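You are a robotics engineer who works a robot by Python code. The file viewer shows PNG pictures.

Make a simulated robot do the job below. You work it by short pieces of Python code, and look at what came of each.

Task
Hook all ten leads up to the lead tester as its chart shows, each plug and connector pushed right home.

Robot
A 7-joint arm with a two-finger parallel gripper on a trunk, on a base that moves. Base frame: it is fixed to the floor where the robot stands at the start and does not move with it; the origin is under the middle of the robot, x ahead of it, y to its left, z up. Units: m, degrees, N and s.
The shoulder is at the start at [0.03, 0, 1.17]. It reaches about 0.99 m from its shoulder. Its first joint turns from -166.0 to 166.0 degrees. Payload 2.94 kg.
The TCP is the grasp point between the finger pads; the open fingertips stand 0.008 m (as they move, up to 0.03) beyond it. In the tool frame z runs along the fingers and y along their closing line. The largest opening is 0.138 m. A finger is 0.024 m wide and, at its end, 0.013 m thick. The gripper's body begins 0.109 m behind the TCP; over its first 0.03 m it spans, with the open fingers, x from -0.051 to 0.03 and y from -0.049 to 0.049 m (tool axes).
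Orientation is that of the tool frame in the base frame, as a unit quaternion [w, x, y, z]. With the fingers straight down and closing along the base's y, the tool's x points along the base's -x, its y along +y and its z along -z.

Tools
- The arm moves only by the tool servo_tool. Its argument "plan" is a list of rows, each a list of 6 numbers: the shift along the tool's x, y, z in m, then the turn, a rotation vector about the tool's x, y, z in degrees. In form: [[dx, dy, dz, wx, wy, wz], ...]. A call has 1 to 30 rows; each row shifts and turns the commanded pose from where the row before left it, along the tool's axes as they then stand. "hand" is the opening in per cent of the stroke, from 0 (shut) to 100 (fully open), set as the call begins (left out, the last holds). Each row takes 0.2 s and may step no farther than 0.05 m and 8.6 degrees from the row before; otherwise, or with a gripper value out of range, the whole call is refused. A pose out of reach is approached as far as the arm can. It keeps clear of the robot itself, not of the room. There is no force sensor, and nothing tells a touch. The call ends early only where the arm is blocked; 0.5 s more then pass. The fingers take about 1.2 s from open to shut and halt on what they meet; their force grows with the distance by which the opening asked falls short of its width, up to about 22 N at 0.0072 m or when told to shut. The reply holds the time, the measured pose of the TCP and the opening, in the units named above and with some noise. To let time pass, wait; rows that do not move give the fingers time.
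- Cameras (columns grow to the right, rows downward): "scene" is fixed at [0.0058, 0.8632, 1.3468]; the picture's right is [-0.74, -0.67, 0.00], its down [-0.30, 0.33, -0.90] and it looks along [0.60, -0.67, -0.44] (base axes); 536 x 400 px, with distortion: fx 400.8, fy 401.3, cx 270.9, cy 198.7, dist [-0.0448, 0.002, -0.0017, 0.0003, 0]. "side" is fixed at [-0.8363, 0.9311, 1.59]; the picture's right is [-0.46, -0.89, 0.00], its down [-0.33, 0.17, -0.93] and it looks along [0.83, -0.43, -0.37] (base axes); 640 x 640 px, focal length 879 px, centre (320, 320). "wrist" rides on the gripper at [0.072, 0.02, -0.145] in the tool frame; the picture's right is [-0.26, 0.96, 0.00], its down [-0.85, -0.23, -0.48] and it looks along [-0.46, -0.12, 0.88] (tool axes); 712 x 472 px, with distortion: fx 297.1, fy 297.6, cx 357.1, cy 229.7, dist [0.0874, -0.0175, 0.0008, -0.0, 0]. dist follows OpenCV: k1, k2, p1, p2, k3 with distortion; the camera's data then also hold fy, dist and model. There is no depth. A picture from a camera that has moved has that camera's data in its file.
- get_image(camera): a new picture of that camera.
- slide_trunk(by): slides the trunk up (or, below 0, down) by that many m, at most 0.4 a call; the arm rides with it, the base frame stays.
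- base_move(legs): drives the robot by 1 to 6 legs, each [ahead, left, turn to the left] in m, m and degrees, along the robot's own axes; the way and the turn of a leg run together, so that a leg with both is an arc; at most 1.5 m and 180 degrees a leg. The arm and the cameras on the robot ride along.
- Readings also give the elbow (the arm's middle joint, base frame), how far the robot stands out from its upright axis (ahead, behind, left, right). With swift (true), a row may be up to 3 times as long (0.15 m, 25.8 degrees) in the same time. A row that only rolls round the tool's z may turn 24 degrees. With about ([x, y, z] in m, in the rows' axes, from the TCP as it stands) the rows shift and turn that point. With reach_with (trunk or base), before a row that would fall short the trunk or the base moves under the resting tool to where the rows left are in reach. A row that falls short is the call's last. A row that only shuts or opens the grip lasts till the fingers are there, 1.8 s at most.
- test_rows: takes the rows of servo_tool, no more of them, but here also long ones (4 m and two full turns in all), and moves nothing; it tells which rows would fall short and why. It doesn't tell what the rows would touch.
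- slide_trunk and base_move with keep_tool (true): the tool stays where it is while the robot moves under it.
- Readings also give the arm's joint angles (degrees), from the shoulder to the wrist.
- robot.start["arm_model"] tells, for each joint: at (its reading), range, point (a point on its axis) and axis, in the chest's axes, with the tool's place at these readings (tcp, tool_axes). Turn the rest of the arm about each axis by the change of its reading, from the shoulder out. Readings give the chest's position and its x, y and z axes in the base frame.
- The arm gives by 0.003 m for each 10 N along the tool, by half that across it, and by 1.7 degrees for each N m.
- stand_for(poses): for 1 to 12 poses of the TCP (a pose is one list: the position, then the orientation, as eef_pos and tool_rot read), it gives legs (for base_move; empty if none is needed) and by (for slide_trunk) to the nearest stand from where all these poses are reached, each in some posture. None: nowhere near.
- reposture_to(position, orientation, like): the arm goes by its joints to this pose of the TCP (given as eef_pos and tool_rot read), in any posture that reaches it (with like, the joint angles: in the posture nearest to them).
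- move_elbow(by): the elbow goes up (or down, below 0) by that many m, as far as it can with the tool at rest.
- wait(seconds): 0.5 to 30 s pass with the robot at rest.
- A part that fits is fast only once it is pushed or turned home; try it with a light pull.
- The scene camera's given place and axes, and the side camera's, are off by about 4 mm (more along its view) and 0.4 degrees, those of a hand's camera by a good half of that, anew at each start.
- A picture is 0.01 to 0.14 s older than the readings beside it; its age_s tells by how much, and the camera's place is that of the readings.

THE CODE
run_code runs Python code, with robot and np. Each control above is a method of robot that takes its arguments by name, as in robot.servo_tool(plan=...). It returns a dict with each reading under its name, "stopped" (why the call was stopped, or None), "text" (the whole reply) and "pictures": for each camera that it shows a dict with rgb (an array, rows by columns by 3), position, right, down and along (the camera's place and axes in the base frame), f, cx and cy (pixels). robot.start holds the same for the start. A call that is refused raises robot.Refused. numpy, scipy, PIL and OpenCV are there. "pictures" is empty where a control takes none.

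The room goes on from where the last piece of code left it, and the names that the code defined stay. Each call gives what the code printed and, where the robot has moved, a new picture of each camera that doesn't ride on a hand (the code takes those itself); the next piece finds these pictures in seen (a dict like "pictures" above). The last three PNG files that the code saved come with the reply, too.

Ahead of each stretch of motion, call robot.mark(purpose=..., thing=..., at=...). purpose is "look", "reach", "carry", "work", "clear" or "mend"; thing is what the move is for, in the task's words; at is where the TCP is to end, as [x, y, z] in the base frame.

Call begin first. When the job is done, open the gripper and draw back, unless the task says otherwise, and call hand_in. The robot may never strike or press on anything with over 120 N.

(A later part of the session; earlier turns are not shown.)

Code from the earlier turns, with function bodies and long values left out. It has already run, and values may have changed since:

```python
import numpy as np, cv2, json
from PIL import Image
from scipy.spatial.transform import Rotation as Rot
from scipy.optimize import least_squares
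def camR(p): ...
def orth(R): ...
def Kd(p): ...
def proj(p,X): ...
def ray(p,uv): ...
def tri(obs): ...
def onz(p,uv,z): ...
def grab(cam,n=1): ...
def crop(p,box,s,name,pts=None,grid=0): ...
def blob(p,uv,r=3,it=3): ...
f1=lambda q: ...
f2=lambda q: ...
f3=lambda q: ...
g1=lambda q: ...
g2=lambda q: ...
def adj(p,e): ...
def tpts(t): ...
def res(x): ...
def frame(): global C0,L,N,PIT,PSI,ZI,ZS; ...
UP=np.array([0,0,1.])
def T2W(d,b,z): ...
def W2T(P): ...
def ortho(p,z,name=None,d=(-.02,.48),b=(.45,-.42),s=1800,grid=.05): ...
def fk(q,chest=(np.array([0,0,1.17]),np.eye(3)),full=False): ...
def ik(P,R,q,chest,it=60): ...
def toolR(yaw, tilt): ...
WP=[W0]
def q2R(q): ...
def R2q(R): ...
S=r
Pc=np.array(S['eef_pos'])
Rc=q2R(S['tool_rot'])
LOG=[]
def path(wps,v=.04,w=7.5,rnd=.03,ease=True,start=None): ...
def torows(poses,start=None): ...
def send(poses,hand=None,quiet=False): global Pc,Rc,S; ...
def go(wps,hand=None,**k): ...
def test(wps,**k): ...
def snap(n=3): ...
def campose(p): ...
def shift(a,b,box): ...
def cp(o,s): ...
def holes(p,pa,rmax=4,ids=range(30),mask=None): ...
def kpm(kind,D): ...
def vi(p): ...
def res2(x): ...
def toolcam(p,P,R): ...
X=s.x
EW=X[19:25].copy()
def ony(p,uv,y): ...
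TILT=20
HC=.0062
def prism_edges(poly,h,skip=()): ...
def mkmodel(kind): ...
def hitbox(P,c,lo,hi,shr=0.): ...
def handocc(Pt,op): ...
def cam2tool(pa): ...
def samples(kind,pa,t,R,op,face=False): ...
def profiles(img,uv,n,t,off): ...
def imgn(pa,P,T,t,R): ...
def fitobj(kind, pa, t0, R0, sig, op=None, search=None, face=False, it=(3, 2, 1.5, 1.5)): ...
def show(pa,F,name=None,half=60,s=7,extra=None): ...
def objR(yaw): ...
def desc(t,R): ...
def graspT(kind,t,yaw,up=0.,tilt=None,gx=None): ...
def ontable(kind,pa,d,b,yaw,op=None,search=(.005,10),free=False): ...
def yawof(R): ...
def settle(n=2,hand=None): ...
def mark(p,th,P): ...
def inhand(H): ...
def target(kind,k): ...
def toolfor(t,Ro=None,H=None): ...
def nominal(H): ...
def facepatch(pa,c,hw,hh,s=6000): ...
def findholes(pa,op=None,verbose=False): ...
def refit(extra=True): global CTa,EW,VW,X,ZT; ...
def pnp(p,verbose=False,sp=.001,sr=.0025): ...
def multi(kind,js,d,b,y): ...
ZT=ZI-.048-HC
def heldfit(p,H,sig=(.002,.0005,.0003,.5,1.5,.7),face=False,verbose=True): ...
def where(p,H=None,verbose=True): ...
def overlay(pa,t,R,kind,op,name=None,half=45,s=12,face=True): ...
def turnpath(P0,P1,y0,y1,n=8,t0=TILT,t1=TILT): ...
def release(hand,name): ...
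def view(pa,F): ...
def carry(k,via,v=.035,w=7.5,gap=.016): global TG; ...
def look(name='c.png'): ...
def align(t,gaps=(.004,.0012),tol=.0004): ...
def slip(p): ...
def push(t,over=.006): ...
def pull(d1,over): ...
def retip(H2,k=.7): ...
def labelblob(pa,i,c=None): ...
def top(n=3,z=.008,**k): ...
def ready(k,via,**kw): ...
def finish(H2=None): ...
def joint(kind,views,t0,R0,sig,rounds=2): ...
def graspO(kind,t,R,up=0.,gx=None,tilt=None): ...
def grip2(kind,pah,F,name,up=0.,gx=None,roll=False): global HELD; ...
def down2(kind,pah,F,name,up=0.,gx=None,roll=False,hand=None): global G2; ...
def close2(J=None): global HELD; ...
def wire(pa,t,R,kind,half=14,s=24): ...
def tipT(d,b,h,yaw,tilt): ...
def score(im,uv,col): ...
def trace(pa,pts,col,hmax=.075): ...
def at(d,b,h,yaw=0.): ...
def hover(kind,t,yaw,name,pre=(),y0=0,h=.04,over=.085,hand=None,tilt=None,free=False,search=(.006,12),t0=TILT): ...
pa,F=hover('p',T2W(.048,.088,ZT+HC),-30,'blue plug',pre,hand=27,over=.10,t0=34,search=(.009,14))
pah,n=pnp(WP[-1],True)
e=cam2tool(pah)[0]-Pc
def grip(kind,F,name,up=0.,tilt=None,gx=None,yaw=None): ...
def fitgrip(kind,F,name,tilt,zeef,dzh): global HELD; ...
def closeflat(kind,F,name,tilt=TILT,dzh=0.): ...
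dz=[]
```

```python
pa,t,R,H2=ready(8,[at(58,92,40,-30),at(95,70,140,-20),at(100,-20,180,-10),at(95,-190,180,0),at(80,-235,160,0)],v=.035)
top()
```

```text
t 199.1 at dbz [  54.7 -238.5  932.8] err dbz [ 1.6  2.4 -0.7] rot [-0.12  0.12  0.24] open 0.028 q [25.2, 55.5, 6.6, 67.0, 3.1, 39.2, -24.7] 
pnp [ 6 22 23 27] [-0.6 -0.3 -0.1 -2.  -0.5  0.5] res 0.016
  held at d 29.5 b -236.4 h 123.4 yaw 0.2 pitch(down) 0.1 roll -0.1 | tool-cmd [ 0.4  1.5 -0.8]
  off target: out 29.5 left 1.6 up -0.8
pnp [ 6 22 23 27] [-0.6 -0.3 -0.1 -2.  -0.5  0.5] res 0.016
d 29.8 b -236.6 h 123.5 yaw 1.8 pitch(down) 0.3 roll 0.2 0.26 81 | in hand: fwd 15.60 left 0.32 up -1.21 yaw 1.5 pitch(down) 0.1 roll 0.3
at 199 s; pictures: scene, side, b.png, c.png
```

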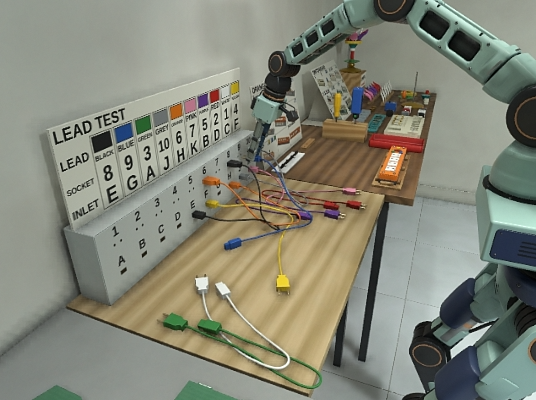

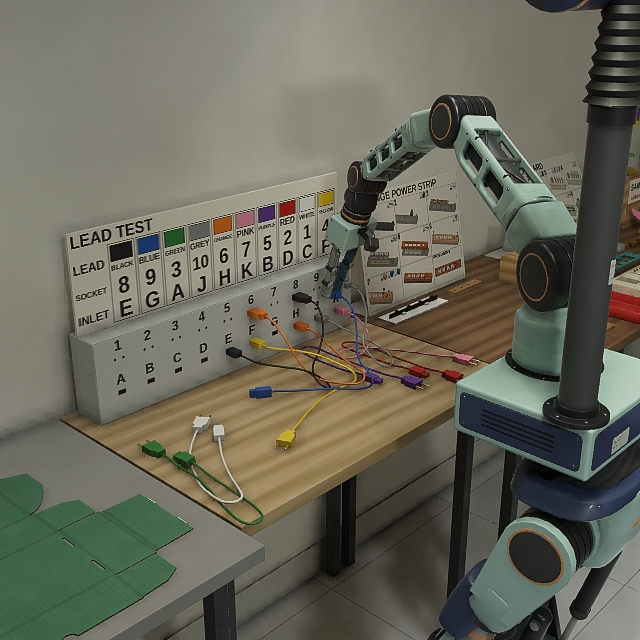

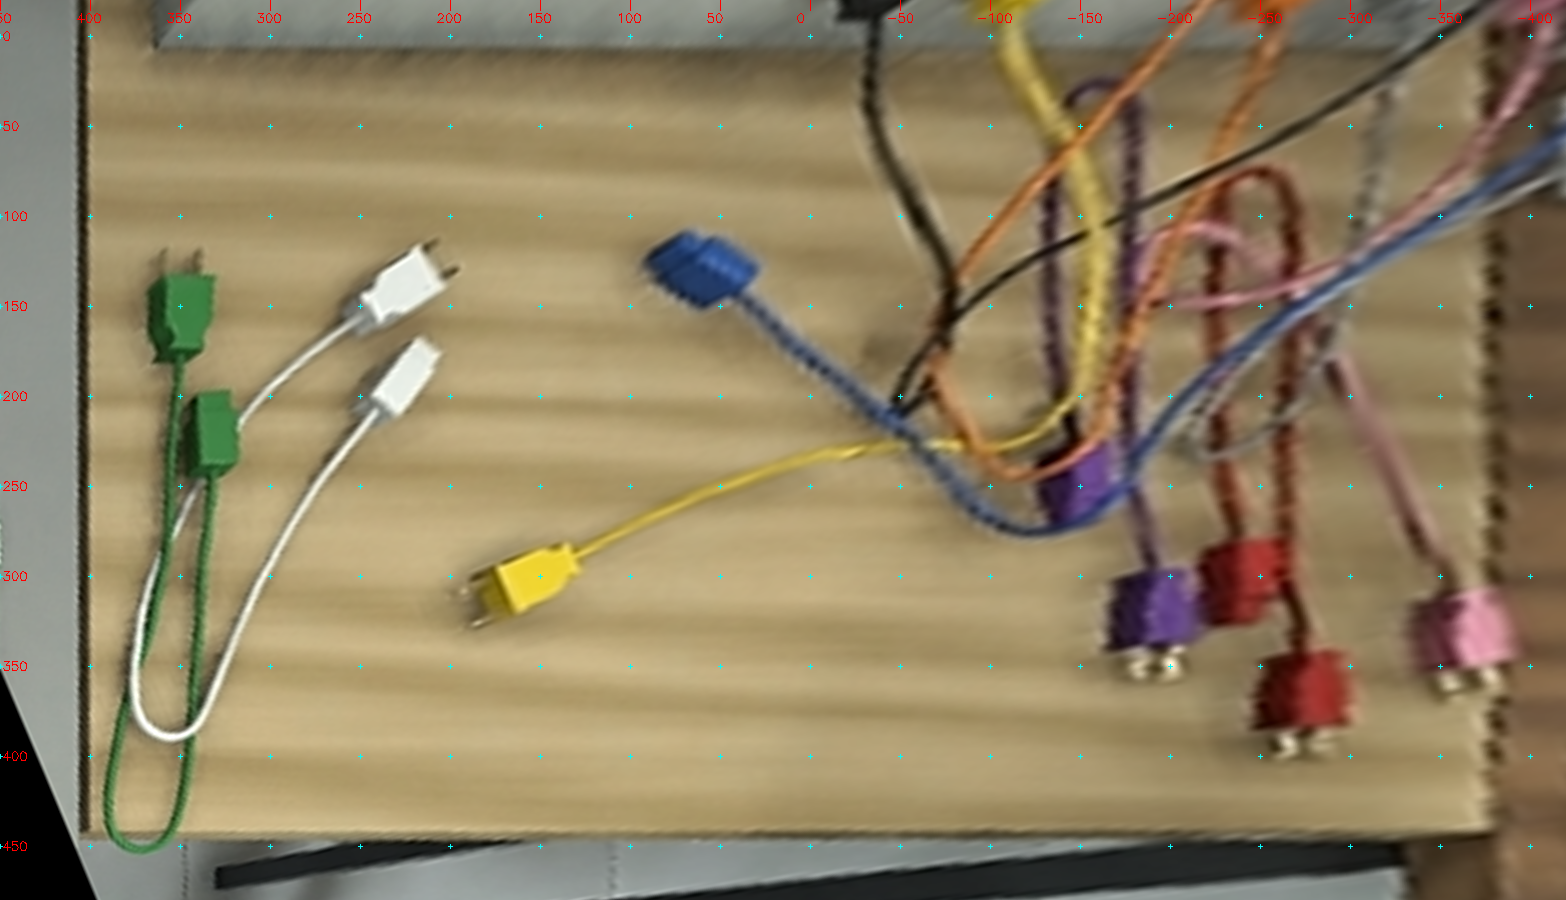

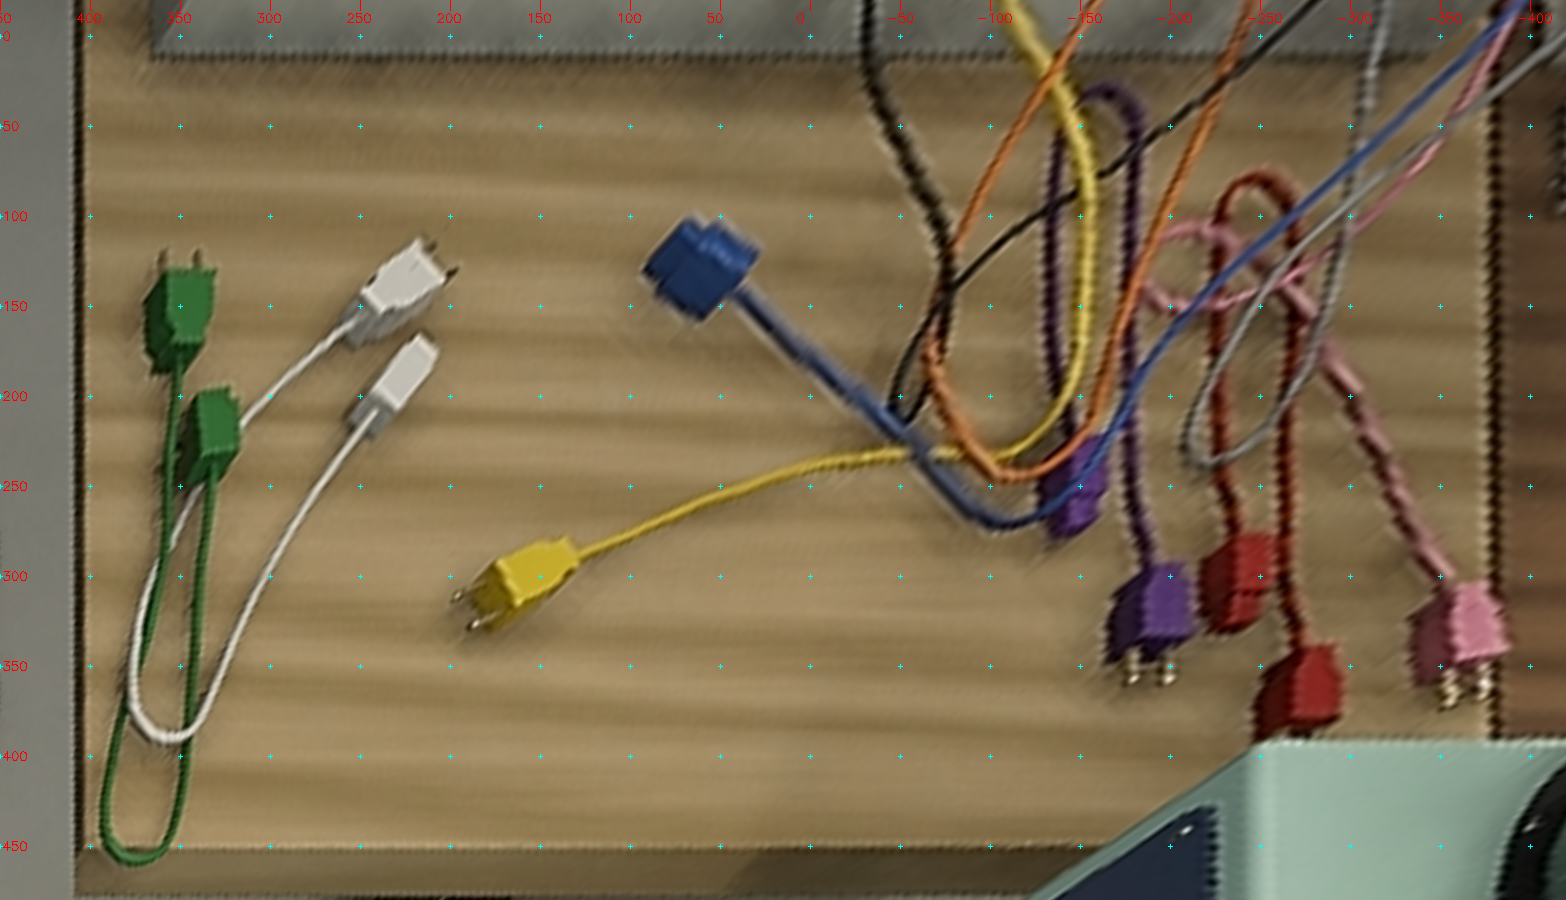

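```python
w=snap(4);pa2,Fh,H2=heldfit(w,HELD,(.002,.0007,.0002,.5,1.5,1.))
a=show(pa2,Fh,None,half=45,s=10)
pa,t,R=where(w);b=overlay(pa,t,R,'p',HELD['op'],s=10)
Image.fromarray(np.hstack([a,b])).save('b.png')
Image.fromarray(cv2.resize(w['rgb'],(1424,944),interpolation=cv2.INTER_CUBIC)).save('a.png')
```

```text
pnp [ 6 22 23 27] [-0.6 -0.3 -0.1 -2.1 -0.6  0.5] res 0.016
d 29.8 b -236.6 h 123.4 yaw 1.8 pitch(down) 0.3 roll 0.2 0.24 83 | in hand: fwd 15.62 left 0.31 up -1.23 yaw 1.6 pitch(down) 0.1 roll 0.3
pnp [ 6 22 23 27] [-0.6 -0.3 -0.1 -2.1 -0.6  0.5] res 0.016
  held at d 29.5 b -236.4 h 123.4 yaw 0.2 pitch(down) 0.1 roll -0.1 | tool-cmd [ 0.4  1.5 -0.8]
at 199 s; pictures: b.png, a.png
```

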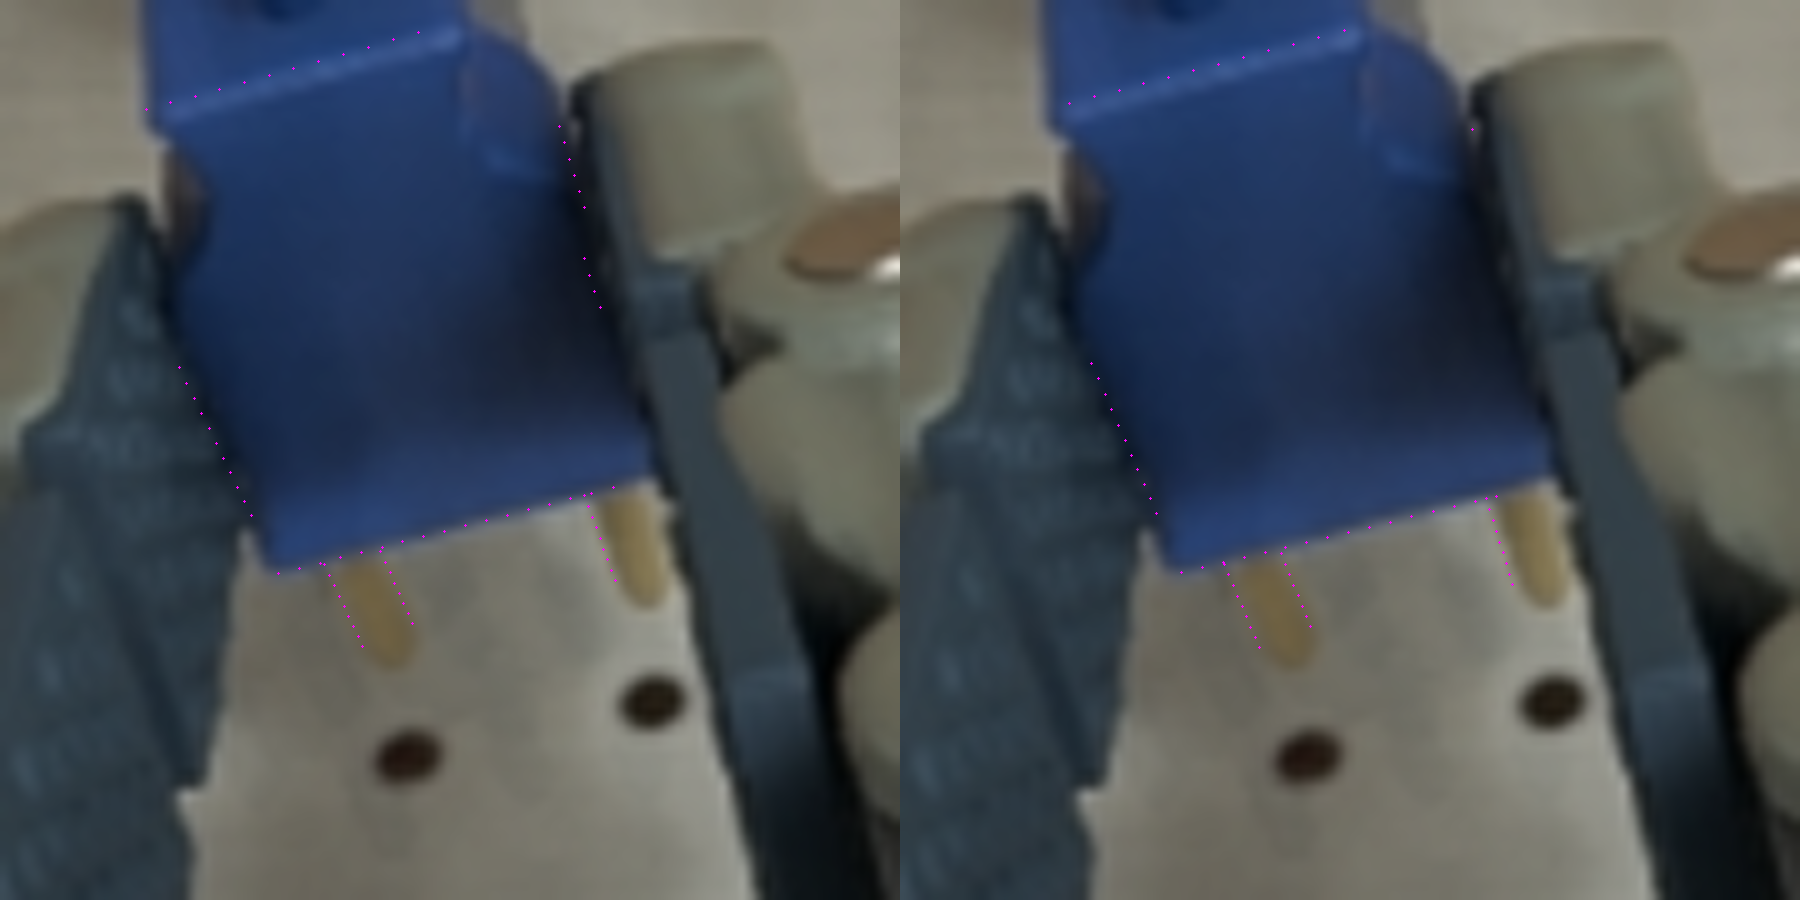

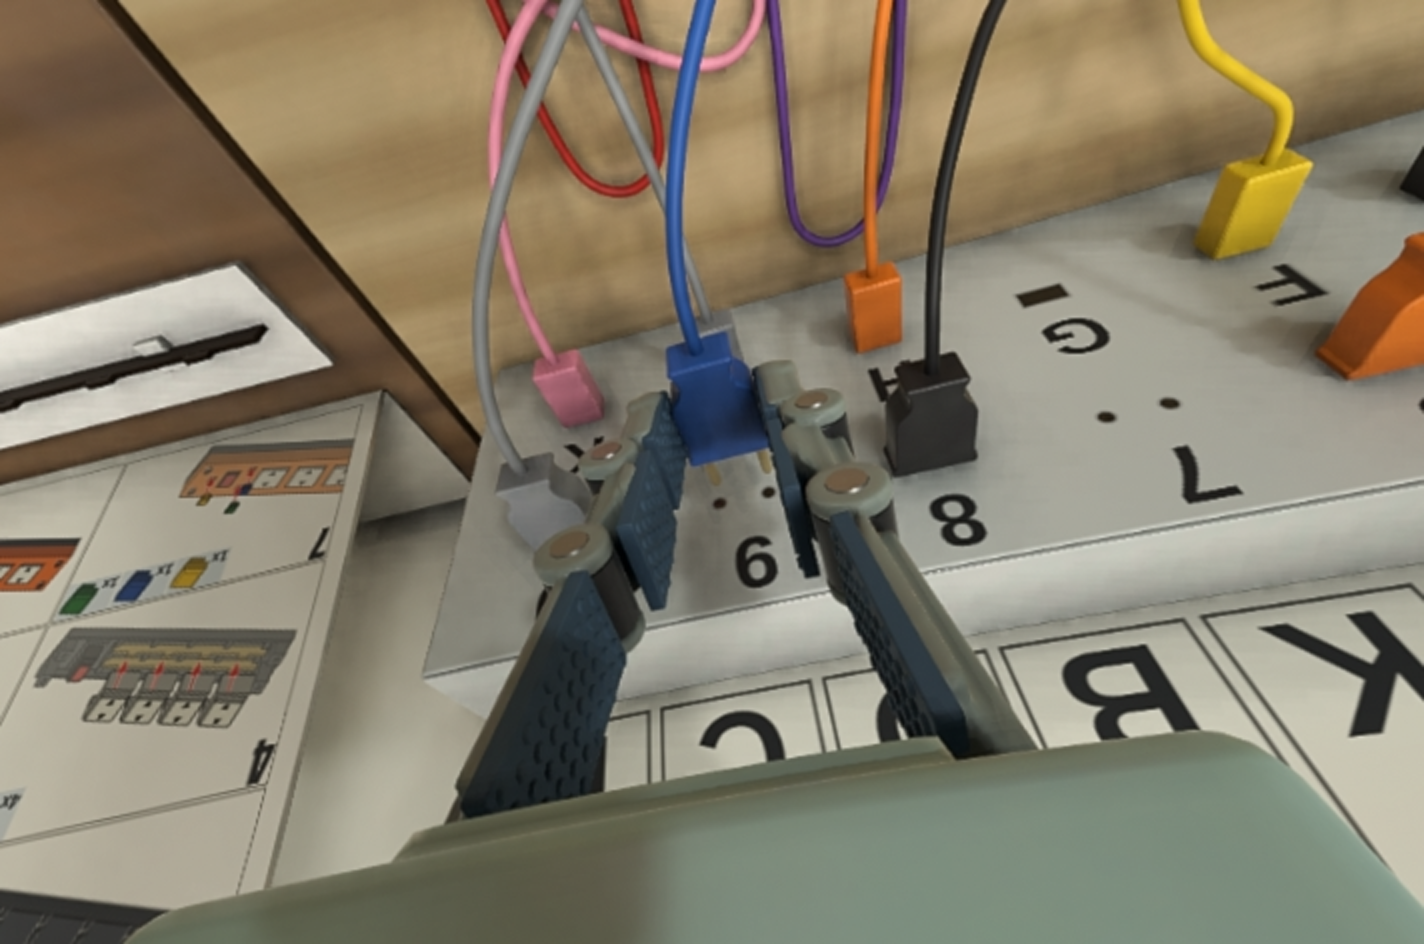

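```python
import time;t0_=time.time()
pnp0=pnp
obs={i:[] for i in range(20)}
print(len(WP))
for j,p in enumerate(WP):
    pa_,n=pnp0(p)
    if n<5: continue
    for i in range(20):
        r=labelblob(pa_,i)
        if r is None: continue
        v=r[0]-pa_['position'];dist=np.linalg.norm(v);inc=np.degrees(np.arccos(abs(v@N)/dist))
        q=W2T(r[0]);obs[i].append([(q[1]-(4.5-i%10)*PIT)*1000,(q[2]-(ZI if i<10 else ZS))*1000,*r[1],dist,inc,n,j])
print(time.time()-t0_)
for i in range(20):
    o=np.array(obs[i])
    if len(o)==0: print(i,'none');continue
    m=np.median(o,0);good=(np.abs(o[:,2:4]-m[2:4]).max(1)<.25);g=o[good]
    print(i,len(o),good.sum(),'pos',np.median(g[:,:2],0).round(2),'sd',g[:,:2].std(0).round(2),'size',m[2:4].round(2),'dist',g[:,4].min().round(2),np.median(g[:,4]).round(2),'inc',np.median(g[:,5]).round(0))
```

```text
84
16.037100315093994
0 2 2 pos [ 0.65 27.45] sd [0.03 0.01] size [4.7  5.45] dist 0.5 0.55 inc 57.0
1 2 2 pos [ 1.55 28.08] sd [0.06 0.04] size [5.38 6.08] dist 0.53 0.57 inc 59.0
2 13 12 pos [ 1.39 28.05] sd [0.31 0.06] size [5.33 6.51] dist 0.22 0.31 inc 47.0
3 25 24 pos [ 0.82 28.01] sd [0.24 0.18] size [5.8  6.27] dist 0.19 0.25 inc 43.0
4 23 22 pos [ 1.52 27.99] sd [0.28 0.12] size [4.74 6.63] dist 0.18 0.25 inc 38.0
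5 30 24 pos [ 2.   29.84] sd [0.28 0.22] size [4.18 5.73] dist 0.18 0.24 inc 45.0
6 42 37 pos [ 0.96 27.63] sd [0.29 0.14] size [5.84 6.08] dist 0.19 0.24 inc 46.0
7 41 38 pos [ 0.43 28.08] sd [0.29 0.08] size [6.13 5.36] dist 0.19 0.26 inc 48.0
8 30 25 pos [-1.35 27.27] sd [0.16 0.16] size [3.45 6.39] dist 0.18 0.24 inc 45.0
9 29 19 pos [ 2.5  27.93] sd [0.17 0.11] size [5.18 5.72] dist 0.24 0.29 inc 55.0
10 1 1 pos [ 0.51 27.14] sd [0. 0.] size [2.86 6.7 ] dist 0.54 0.54 inc 57.0
11 3 3 pos [ 0.38 28.03] sd [0.1 0.3] size [3.61 6.57] dist 0.48 0.57 inc 53.0
12 2 2 pos [-0.05 27.97] sd [0.05 0.11] size [3.61 6.34] dist 0.52 0.56 inc 58.0
13 14 9 pos [-0.67 27.44] sd [0.23 0.14] size [3.76 5.24] dist 0.22 0.24 inc 34.0
14 19 10 pos [ 0.25 28.03] sd [0.27 0.16] size [3.97 5.98] dist 0.2 0.22 inc 22.0
15 20 16 pos [ 0.84 27.64] sd [0.26 0.1 ] size [3.87 5.7 ] dist 0.19 0.22 inc 35.0
16 15 9 pos [ 0.38 30.26] sd [0.31 0.1 ] size [3.09 6.36] dist 0.19 0.21 inc 36.0
17 34 19 pos [ 0.45 27.97] sd [0.25 0.09] size [3.95 5.81] dist 0.18 0.23 inc 39.0
18 32 2 pos [-0.1  24.91] sd [0.03 0.13] size [3.91 3.92] dist 0.16 0.16 inc 24.0
19 24 6 pos [-0.16 27.55] sd [0.25 0.17] size [7.45 5.17] dist 0.25 0.36 inc 51.0
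at 199 s; pictures: none, as the robot has not moved
```

```python
LOBS={i:[] for i in range(20)};LDONE=0
def labcal():
    global LDONE,LAB
    for j in range(LDONE,len(WP)):
        pa_,n=pnp0(WP[j])
        if n<5: continue
        for i in range(20):
            r=labelblob(pa_,i)
            if r is not None: LOBS[i].append((r[0],r[1],np.array(pa_['position']),j))
    LDONE=len(WP);rows=[]
    for i in range(20):
        o=LOBS[i]
        if not o: continue
        sz=np.array([x[1] for x in o]);big=sz[sz.prod(1)>.8*np.percentile(sz.prod(1),75)];m=np.median(big,0)
        rows+=[(i,x[0],x[2],m) for x in o if np.abs(x[1]-m).max()<.2]
    ids=sorted({r[0] for r in rows});k={i:n for n,i in enumerate(ids)}
    base={i:np.median([r[1] for r in rows if r[0]==i],0) for i in ids}
    def f(x):
        out=[]
        for i,P_,C_,m in rows:
            Q=base[i]+L*x[2*k[i]]+UP*x[2*k[i]+1]-N*x[-1];u=(P_-C_)/np.linalg.norm(P_-C_);e=(Q-C_)-u*((Q-C_)@u)
            out.append(e/np.linalg.norm(P_-C_)*300)
        return np.concatenate(out)
    s=least_squares(f,np.zeros(2*len(ids)+1),loss='soft_l1',f_scale=.2,x_scale=.001)
    LAB={i:(base[i]+L*s.x[2*k[i]]+UP*s.x[2*k[i]+1]-N*s.x[-1],[r[3] for r in rows if r[0]==i][0],min(np.linalg.norm(r[1]-r[2]) for r in rows if r[0]==i),sum(r[0]==i for r in rows)) for i in ids}
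    print('proud',s.x[-1]*1000,'px rms',np.sqrt((s.fun**2).mean()*1.5).round(3),{i:v[3] for i,v in LAB.items()})
labcal()
def pnp(p,verbose=False,sp=.001,sr=.0025,force=False):
    pa=adj(p,EW);I,UV=findholes(pa);P=list(tpts(X)[I]) if len(I) else [];UV=list(UV);W=[.06]*len(I);J=[]
    if len(I)<7 or force:
        for i,(Q,m,dmin,cnt) in LAB.items():
            if dmin>.35 or cnt<2: continue
            r=labelblob(pa,i)
            if r is None or np.abs(r[1]-m).max()>.2 or np.linalg.norm(r[0]-Q)>.004: continue
            P.append(Q);UV.append(proj(pa,r[0])[0]);W.append(.16);J.append(i)
    if len(P)==0: return pa,0
    P=np.array(P);UV=np.array(UV);W=np.array(W)[:,None];sg=np.array([sp]*3+[sr]*3)
    s=least_squares(lambda v:np.r_[((proj(adj(pa,v),P)-UV)/W).ravel(),v/sg],np.zeros(6),x_scale=sg,loss='soft_l1',f_scale=2)
    if verbose:print('pnp',I,'labels',J,(s.x*1000).round(1),'res/sig',(s.fun[:-6]).std().round(2))
    return adj(pa,s.x),len(I)+len(J)*2//3
for p in [WP[-1],WP[-3],WP[-4],WP[-5],WP[-7]]:
    a_,n0=pnp0(p);b_,n1=pnp(p,True,force=True);print(n0,n1,((W2T(cam2tool(b_)[0])-W2T(cam2tool(a_)[0]))*1000).round(2))
```

```text
proud -0.34901617494224296 px rms 0.076 {0: 2, 1: 2, 2: 12, 3: 24, 4: 22, 5: 22, 6: 37, 7: 38, 8: 25, 9: 19, 10: 1, 11: 3, 12: 2, 13: 8, 14: 10, 15: 15, 16: 9, 17: 19, 18: 13, 19: 10}
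pnp [ 6 22 23 27] labels [5, 6, 16, 17, 18] [-0.7 -0.4 -0.1 -1.8 -0.7  0.2] res/sig 0.51
4 7 [ 0.03 -0.01 -0.03]
pnp [2] labels [2] [ 0.2 -0.9  1.3  0.2  0.8  1. ] res/sig 0.38
1 1 [-1.03 -0.1  -0.53]
pnp [ 2 14 15 17] labels [2, 4, 5, 8] [ 0.5  0.3  0.2  0.6  0.3 -0.3] res/sig 0.66
4 6 [0.06 0.11 0.04]
pnp [ 2  3  6 16 17 18 19 22 23 26 27] labels [3, 4, 6, 7, 13, 14, 15, 17, 18] [-0.1  0.1  0.3 -0.2  0.1  0.4] res/sig 0.72
11 17 [ 0.01 -0.    0.  ]
pnp [ 2  3  6 15 16 17 18 19 23 26 27] labels [3, 4, 6, 7, 9, 13, 14, 15, 17, 18] [ 0.5  0.6  0.5 -2.   0.1 -0.5] res/sig 0.41
11 17 [ 0.01 -0.   -0.  ]
at 199 s; pictures: none, as the robot has not moved
```

```python
H2n=dict(H2);H2n['R']=Rot.from_rotvec(.5*Rot.from_matrix(H2['R']@HELD['R'].T).as_rotvec()).as_matrix()@HELD['R']
ok,t=finish(H2n)
```

```text
in hand: fwd 15.62 left 0.49 up -1.24 yaw 0.0 pitch(down) 0.0 roll 0.0
pnp [ 6 22 23] labels [5, 6, 16, 17, 18] [-0.4  0.8  0.4  0.3  0.8  1.4] res/sig 0.53
  held at d 22.8 b -238.6 h 124.3 yaw 0.2 pitch(down) 0.1 roll -0.1 | tool-cmd [ 1.2  0.9 -0.7]
  off target: out 22.8 left -0.6 up 0.1
pnp [ 6 22 23] labels [5, 6, 16, 17, 18] [-1.2  0.2 -0.   0.1  1.5  0.2] res/sig 0.46
  held at d 19.6 b -238.3 h 124.3 yaw 0.1 pitch(down) 0.1 roll -0.1 | tool-cmd [ 0.8  0.6 -0.6]
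  off target: out 19.6 left -0.3 up 0.1
pnp [ 6 22 23] labels [6, 16, 17, 18] [ 0.   0.2 -0.  -0.7 -0.8  0.1] res/sig 0.39
  held at d 14.2 b -238.6 h 124.1 yaw 0.3 pitch(down) 0.2 roll -0.0 | tool-cmd [ 1.3 -0.1 -0.7]
  off target: out 14.2 left -0.6 up -0.1
  slip px [ 0.02 -0.1 ]
pnp [ 6 22 23] labels [6, 16, 17, 18] [-0.3 -0.3  0.4 -0.9  0.6  1.5] res/sig 0.36
  held at d 3.9 b -238.4 h 124.6 yaw 0.2 pitch(down) 1.2 roll 0.1 | tool-cmd [10.2  0.1  0.1]
  off target: out 3.9 left -0.4 up 0.3
  slip px [ 0.05 -0.25] lag 9.9
NOT HOME?
at 204 s; pictures: scene, side, c.png
```

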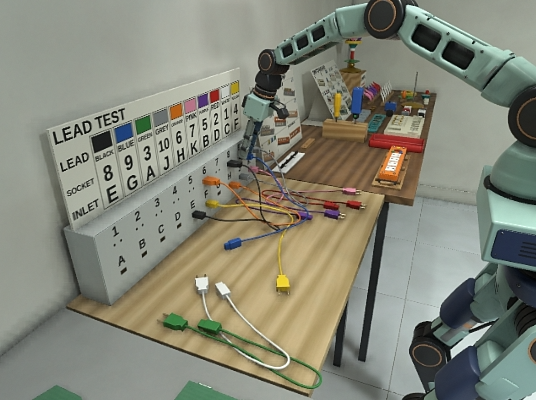

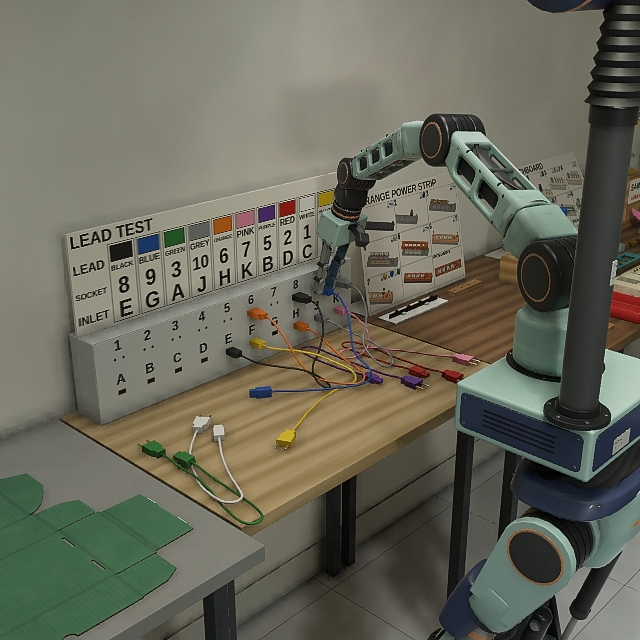

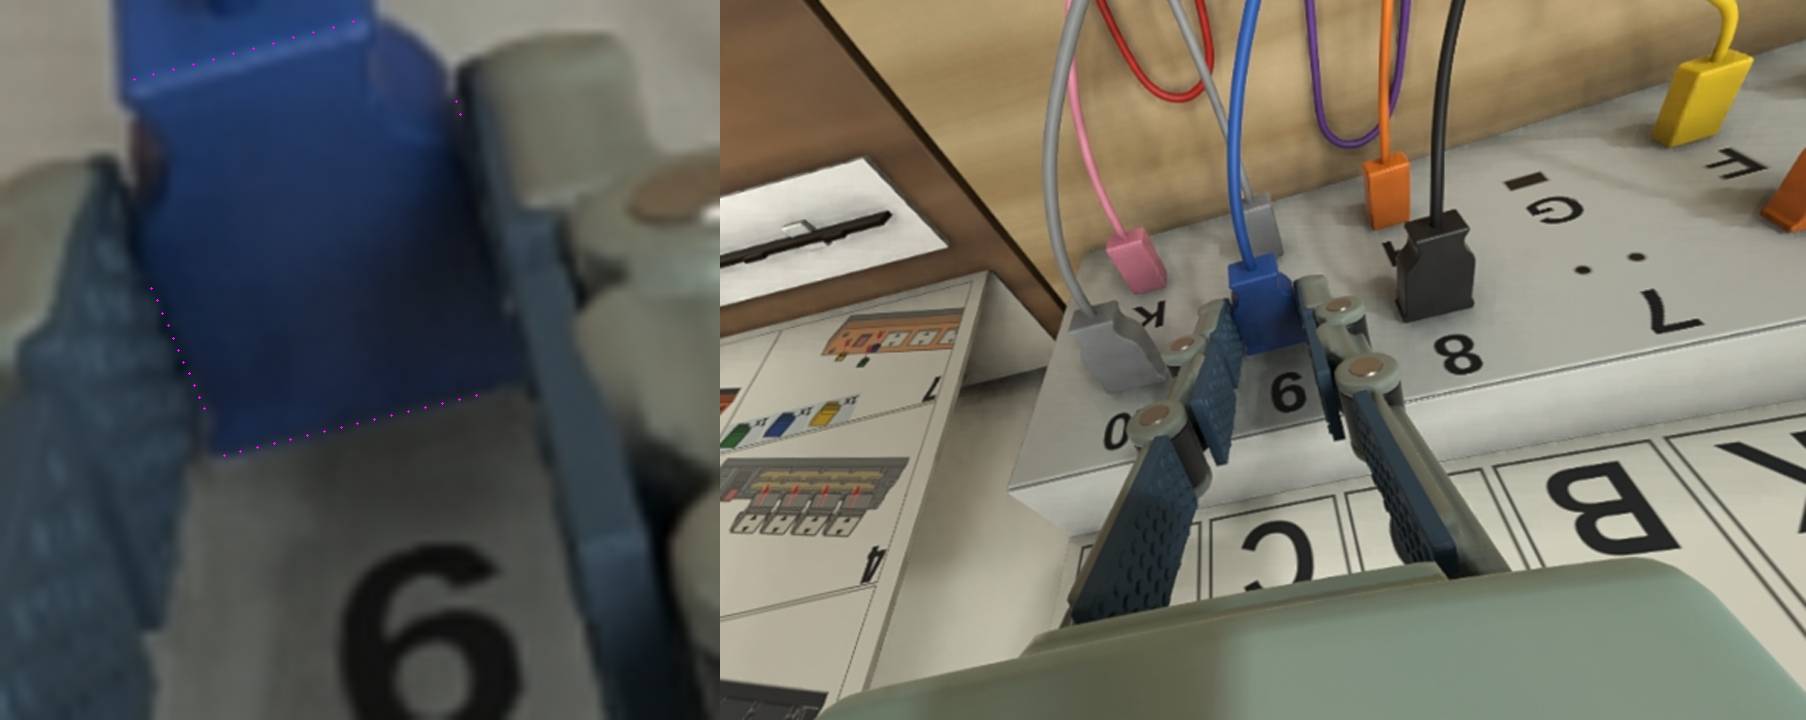

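```python
def pressmore(step=.003,n=2):
    for i in range(n):
        send(path([(Pc+N*step,Rc)],v=.003,ease=False),quiet=True);settle(1)
        pa,t,R=look();d1=-(t-TG)@N;sl=slip(WP[-1]);lag=(Pc+Rc@HELD['t']-t)@N;print('  slip px',sl,'lag',round(lag*1000,1))
        if d1<.0008 or np.abs(sl).max()>1.2:break
    return d1,lag,sl
d1,lag,sl=pressmore(.003,2)
```

```text
pnp [ 6 22 23] labels [6, 16, 17, 18] [ 0.4 -0.2 -0.1  1.8 -0.4 -0.4] res/sig 0.34
  held at d -0.0 b -238.4 h 124.5 yaw 0.2 pitch(down) 1.0 roll 0.1 | tool-cmd [ 9.4  0.  -0. ]
  off target: out -0.0 left -0.4 up 0.2
  slip px [ 0.08 -0.35] lag 9.9
at 204 s; pictures: scene, side, c.png
```

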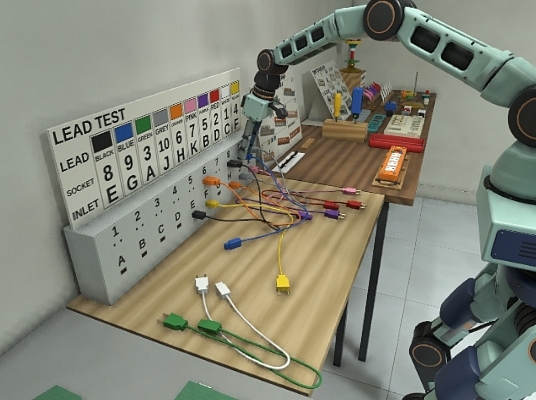

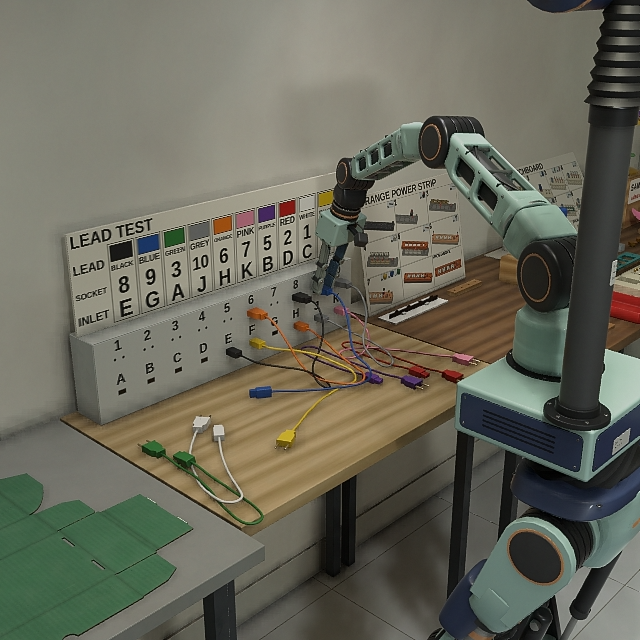

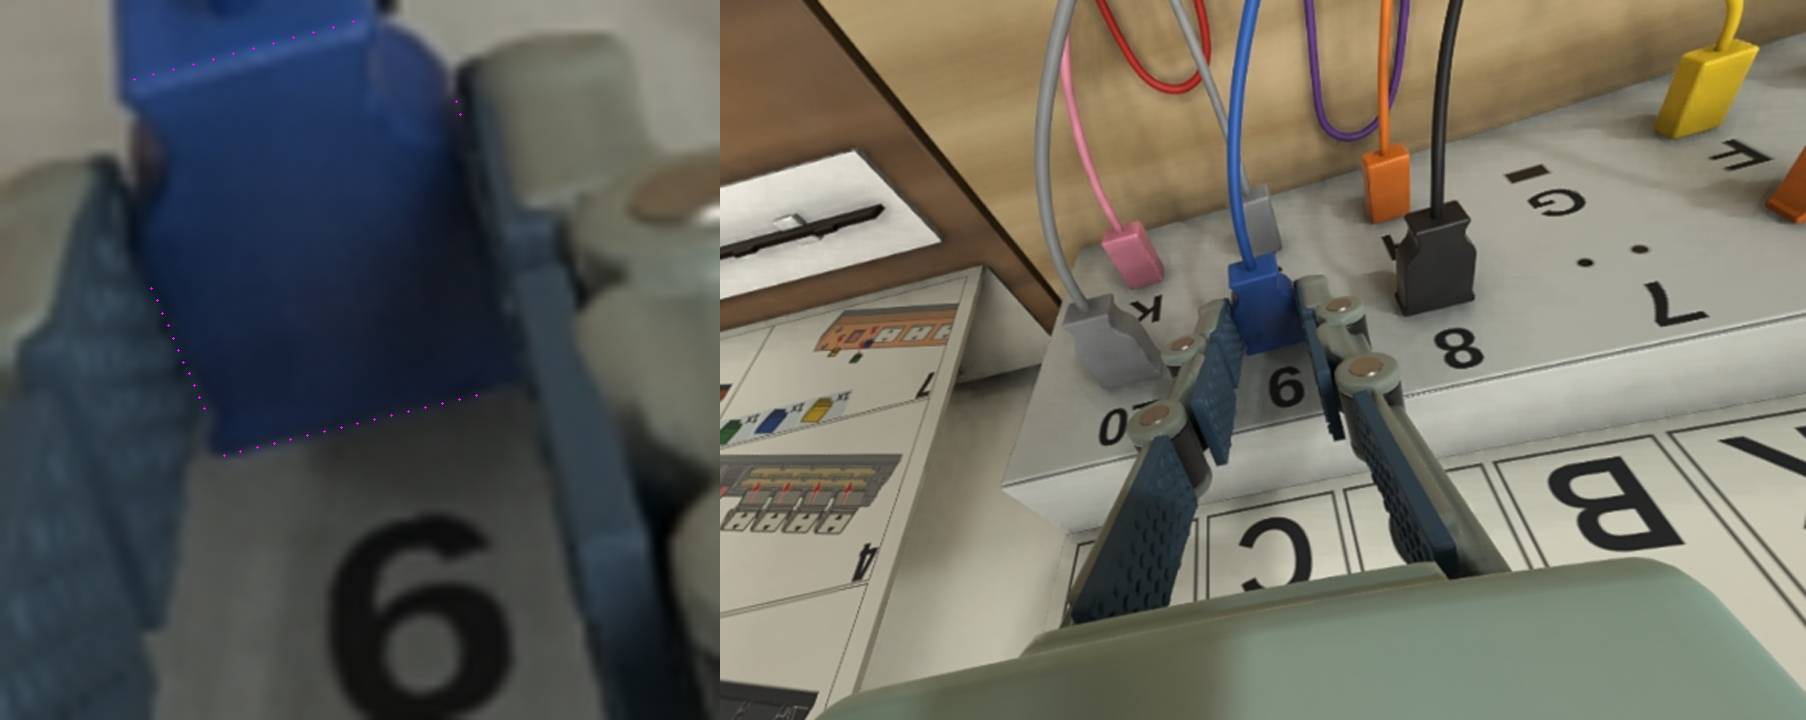

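```python
d1,lag,sl=pressmore(.0015,1)
if d1<.0008 and np.abs(sl).max()<1.2: ok,t=pull(d1,lag-d1-.0005)
def seated(p,ids,verbose=True):
    pa,n=pnp(p);out={}
    for kind,k in ids:
        T0=target(kind,k);c=orth(camR(pa))@(T0-N*.02-pa['position'])
        if c[2]<.02 or np.hypot(c[0],c[1])>1.3*c[2]:continue
        u=proj(pa,T0-N*.02)[0]
        if not(25<u[0]<687 and 25<u[1]<447):continue
        f=fitobj(kind,pa,T0,objR(0),[.002,.0002,.0002,.3,.3,.3],p['open'],face=True)
        out[kind,k]=f
        if verbose:print(kind,k,desc(f['t'],f['R']),f['rms'],f['n'])
    return pa,out
pa_,o=seated(WP[-1],[('p',7),('p',9),('p',5),('c',7),('c',9),('c',5)])
```

```text
pnp [ 6 22 23] labels [6, 16, 17, 18] [-0.2 -0.4  0.3 -0.2 -0.6 -0.3] res/sig 0.26
  held at d -0.2 b -238.3 h 124.3 yaw 0.3 pitch(down) 1.2 roll 0.2 | tool-cmd [10.5  0.1 -0.1]
  off target: out -0.2 left -0.3 up 0.0
  slip px [-0.04 -0.57] lag 11.2
pnp [ 6 22 23] labels [6, 16, 17, 18] [ 1.1  0.7  1.6  0.3  0.9 -1.3] res/sig 0.4
  held at d -0.1 b -238.3 h 124.1 yaw 0.1 pitch(down) -0.2 roll -0.1 | tool-cmd [-1.1  0.3 -0.9]
  off target: out -0.1 left -0.3 up -0.1
  pull: moved 0.11 slip [ 0.31 -0.47]
HOLDS
p 7 d 0.2 b -169.9 h 124.3 yaw -0.0 pitch(down) 0.1 roll 0.1 0.06 74
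p 9 d 0.2 b -306.1 h 124.3 yaw 0.1 pitch(down) 0.1 roll 0.0 0.12 48
c 7 d 0.4 b -170.1 h 54.1 yaw 0.0 pitch(down) -0.3 roll -0.2 0.42 116
c 9 d -0.0 b -306.1 h 54.3 yaw 0.1 pitch(down) -0.2 roll -0.0 0.21 115
c 5 d 0.4 b -34.0 h 54.2 yaw -0.1 pitch(down) -0.1 roll -0.3 0.35 119
at 206 s; pictures: scene, side, c.png
```

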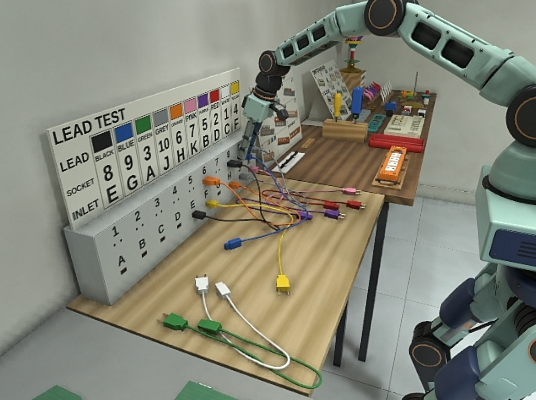

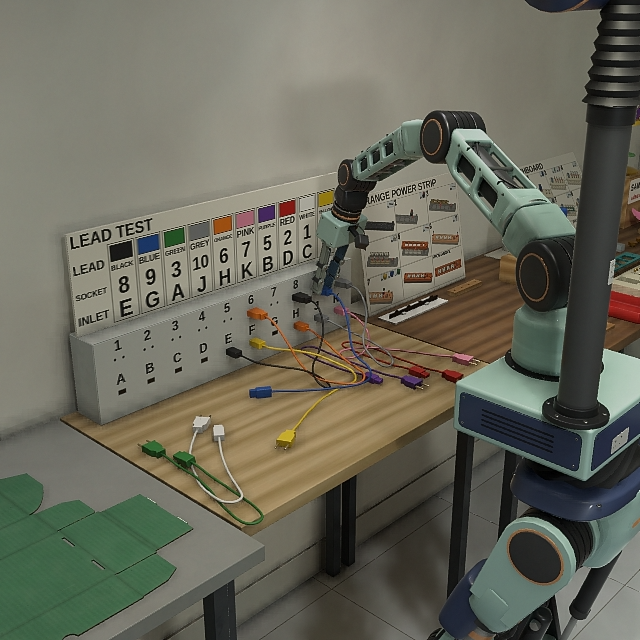

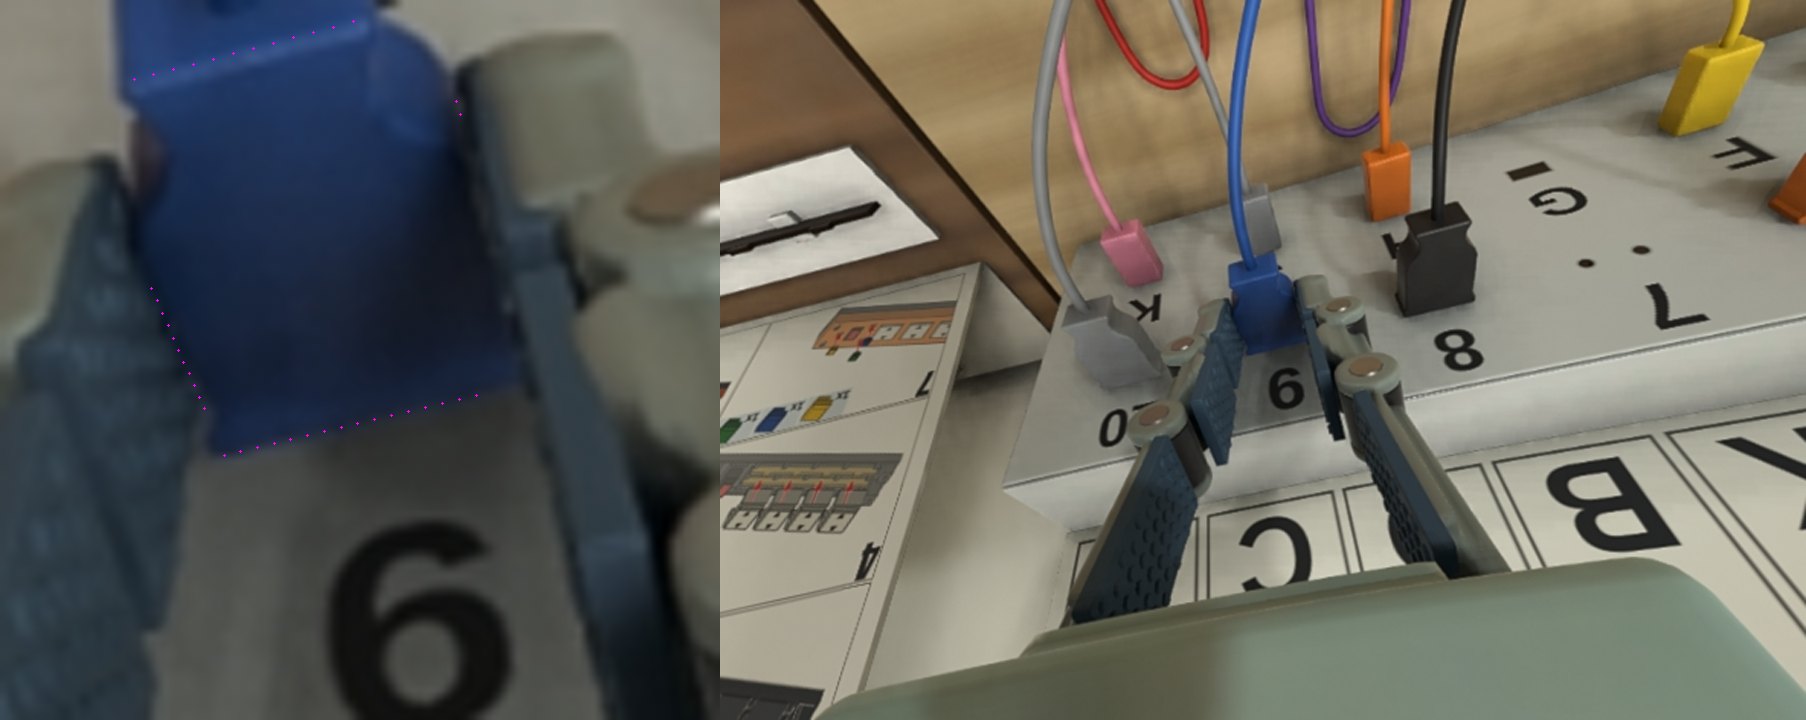

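```python
def fixed(n=6): return adj(grab('side',n),X[13:19]),adj(grab('scene',n),X[7:13])
def zoom2(pts,name='a.png',half=(32,32),s=14,cams=None,F=None,kind=None):
    cams=cams or fixed();ims=[]
    for c,h in zip(cams,half):
        u=proj(c,pts)[0].round().astype(int);box=(u[0]-h,u[1]-h,u[0]+h,u[1]+h)
        im=cv2.resize(np.ascontiguousarray(c['rgb'][max(box[1],0):box[3],max(box[0],0):box[2]]),None,fx=s,fy=s,interpolation=cv2.INTER_CUBIC)
        if F is not None:
            P_,T_,W_=samples(kind,c,F['t'],F['R'],None,False)
            for q in proj(c,P_@F['R'].T+F['t']): cv2.circle(im,(int((q[0]-max(box[0],0)+.5)*s),int((q[1]-max(box[1],0)+.5)*s)),2,(255,0,255),-1)
        ims.append(im)
    H_=min(i.shape[0] for i in ims);Image.fromarray(np.hstack([i[:H_] for i in ims])).save(name);return cams
cams=zoom2(T2W(.125,.065,ZT+.008),half=(28,28))
```

```text
at 206 s; pictures: a.png
```

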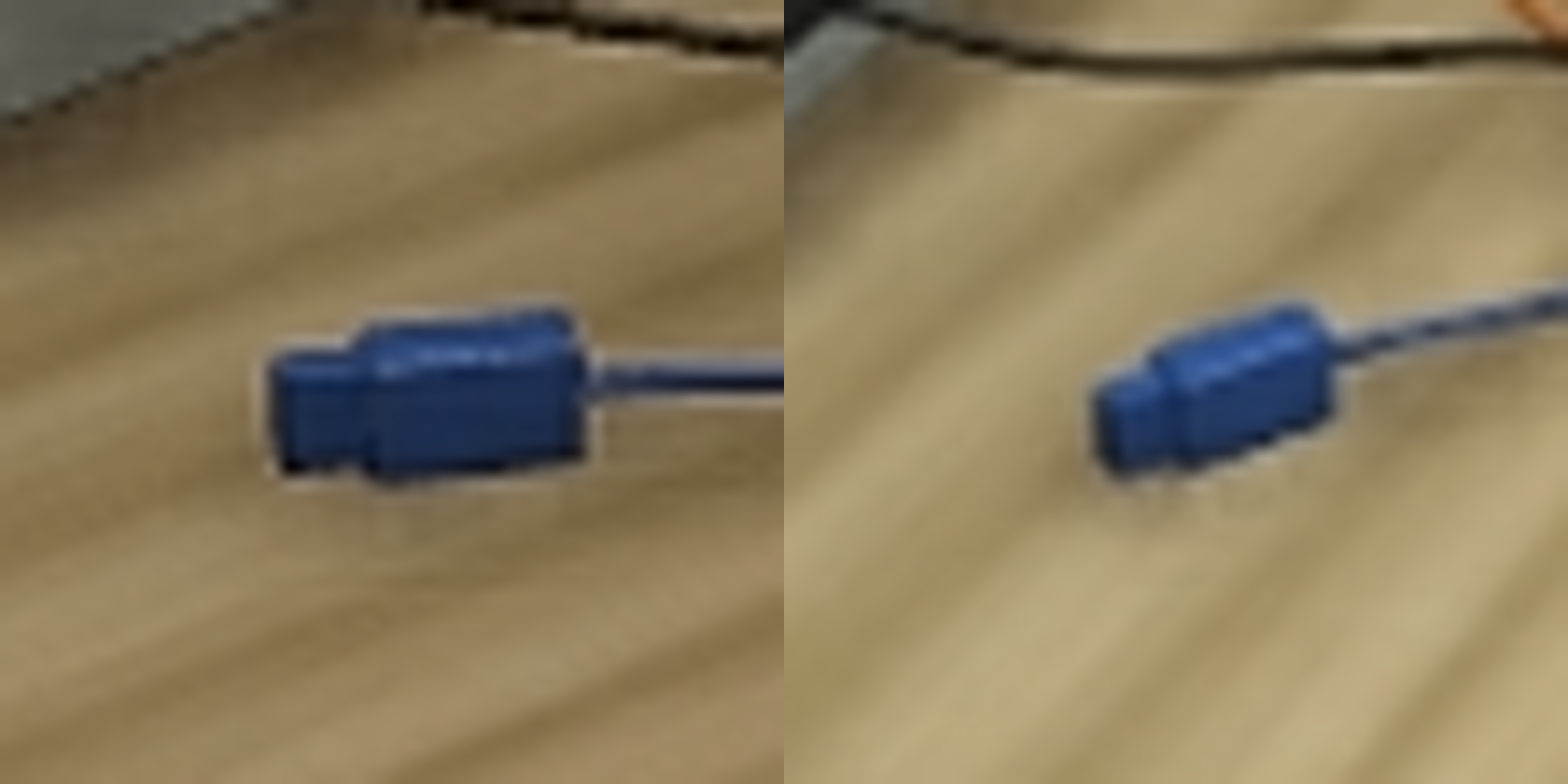

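```python
def eul(yaw,pit=0,roll=0): return objR(0)@Rot.from_euler('ZYX',[yaw,pit,roll],degrees=True).as_matrix()
def fitfixed(kind,t0,R0,cams,sig=(.006,.006,.004,25,10,10),rounds=4):
    J=dict(t=t0,R=R0)
    for r in range(rounds): J=joint(kind,[(c,None) for c in cams],J['t'],J['R'],list(sig),rounds=1)
    return J
for r0 in (60,90,120):
    J=fitfixed('c',T2W(.125,.072,ZT+.011),eul(52,0,r0),cams);print(r0,desc(J['t'],J['R']))
    if r0==90:J9=J
zoom2(T2W(.125,.065,ZT+.008),half=(28,28),cams=cams,F=J9,kind='c');print(mkmodel('c')[3])
```

```text
60 d 124.0 b 72.0 h 8.9 yaw 55.9 pitch(down) -0.6 roll 84.1
90 d 124.0 b 72.0 h 8.9 yaw 55.9 pitch(down) -0.6 roll 84.1
120 d 121.8 b 69.4 h 6.5 yaw 61.0 pitch(down) -2.6 roll 121.4
[([-0.0314, -0.0097, -0.0062], [0, 0.0097, 0.0062]), ([0, -0.00805, -0.0031], [0.0132, 0.00805, 0.0031])]
at 206 s; pictures: a.png
```

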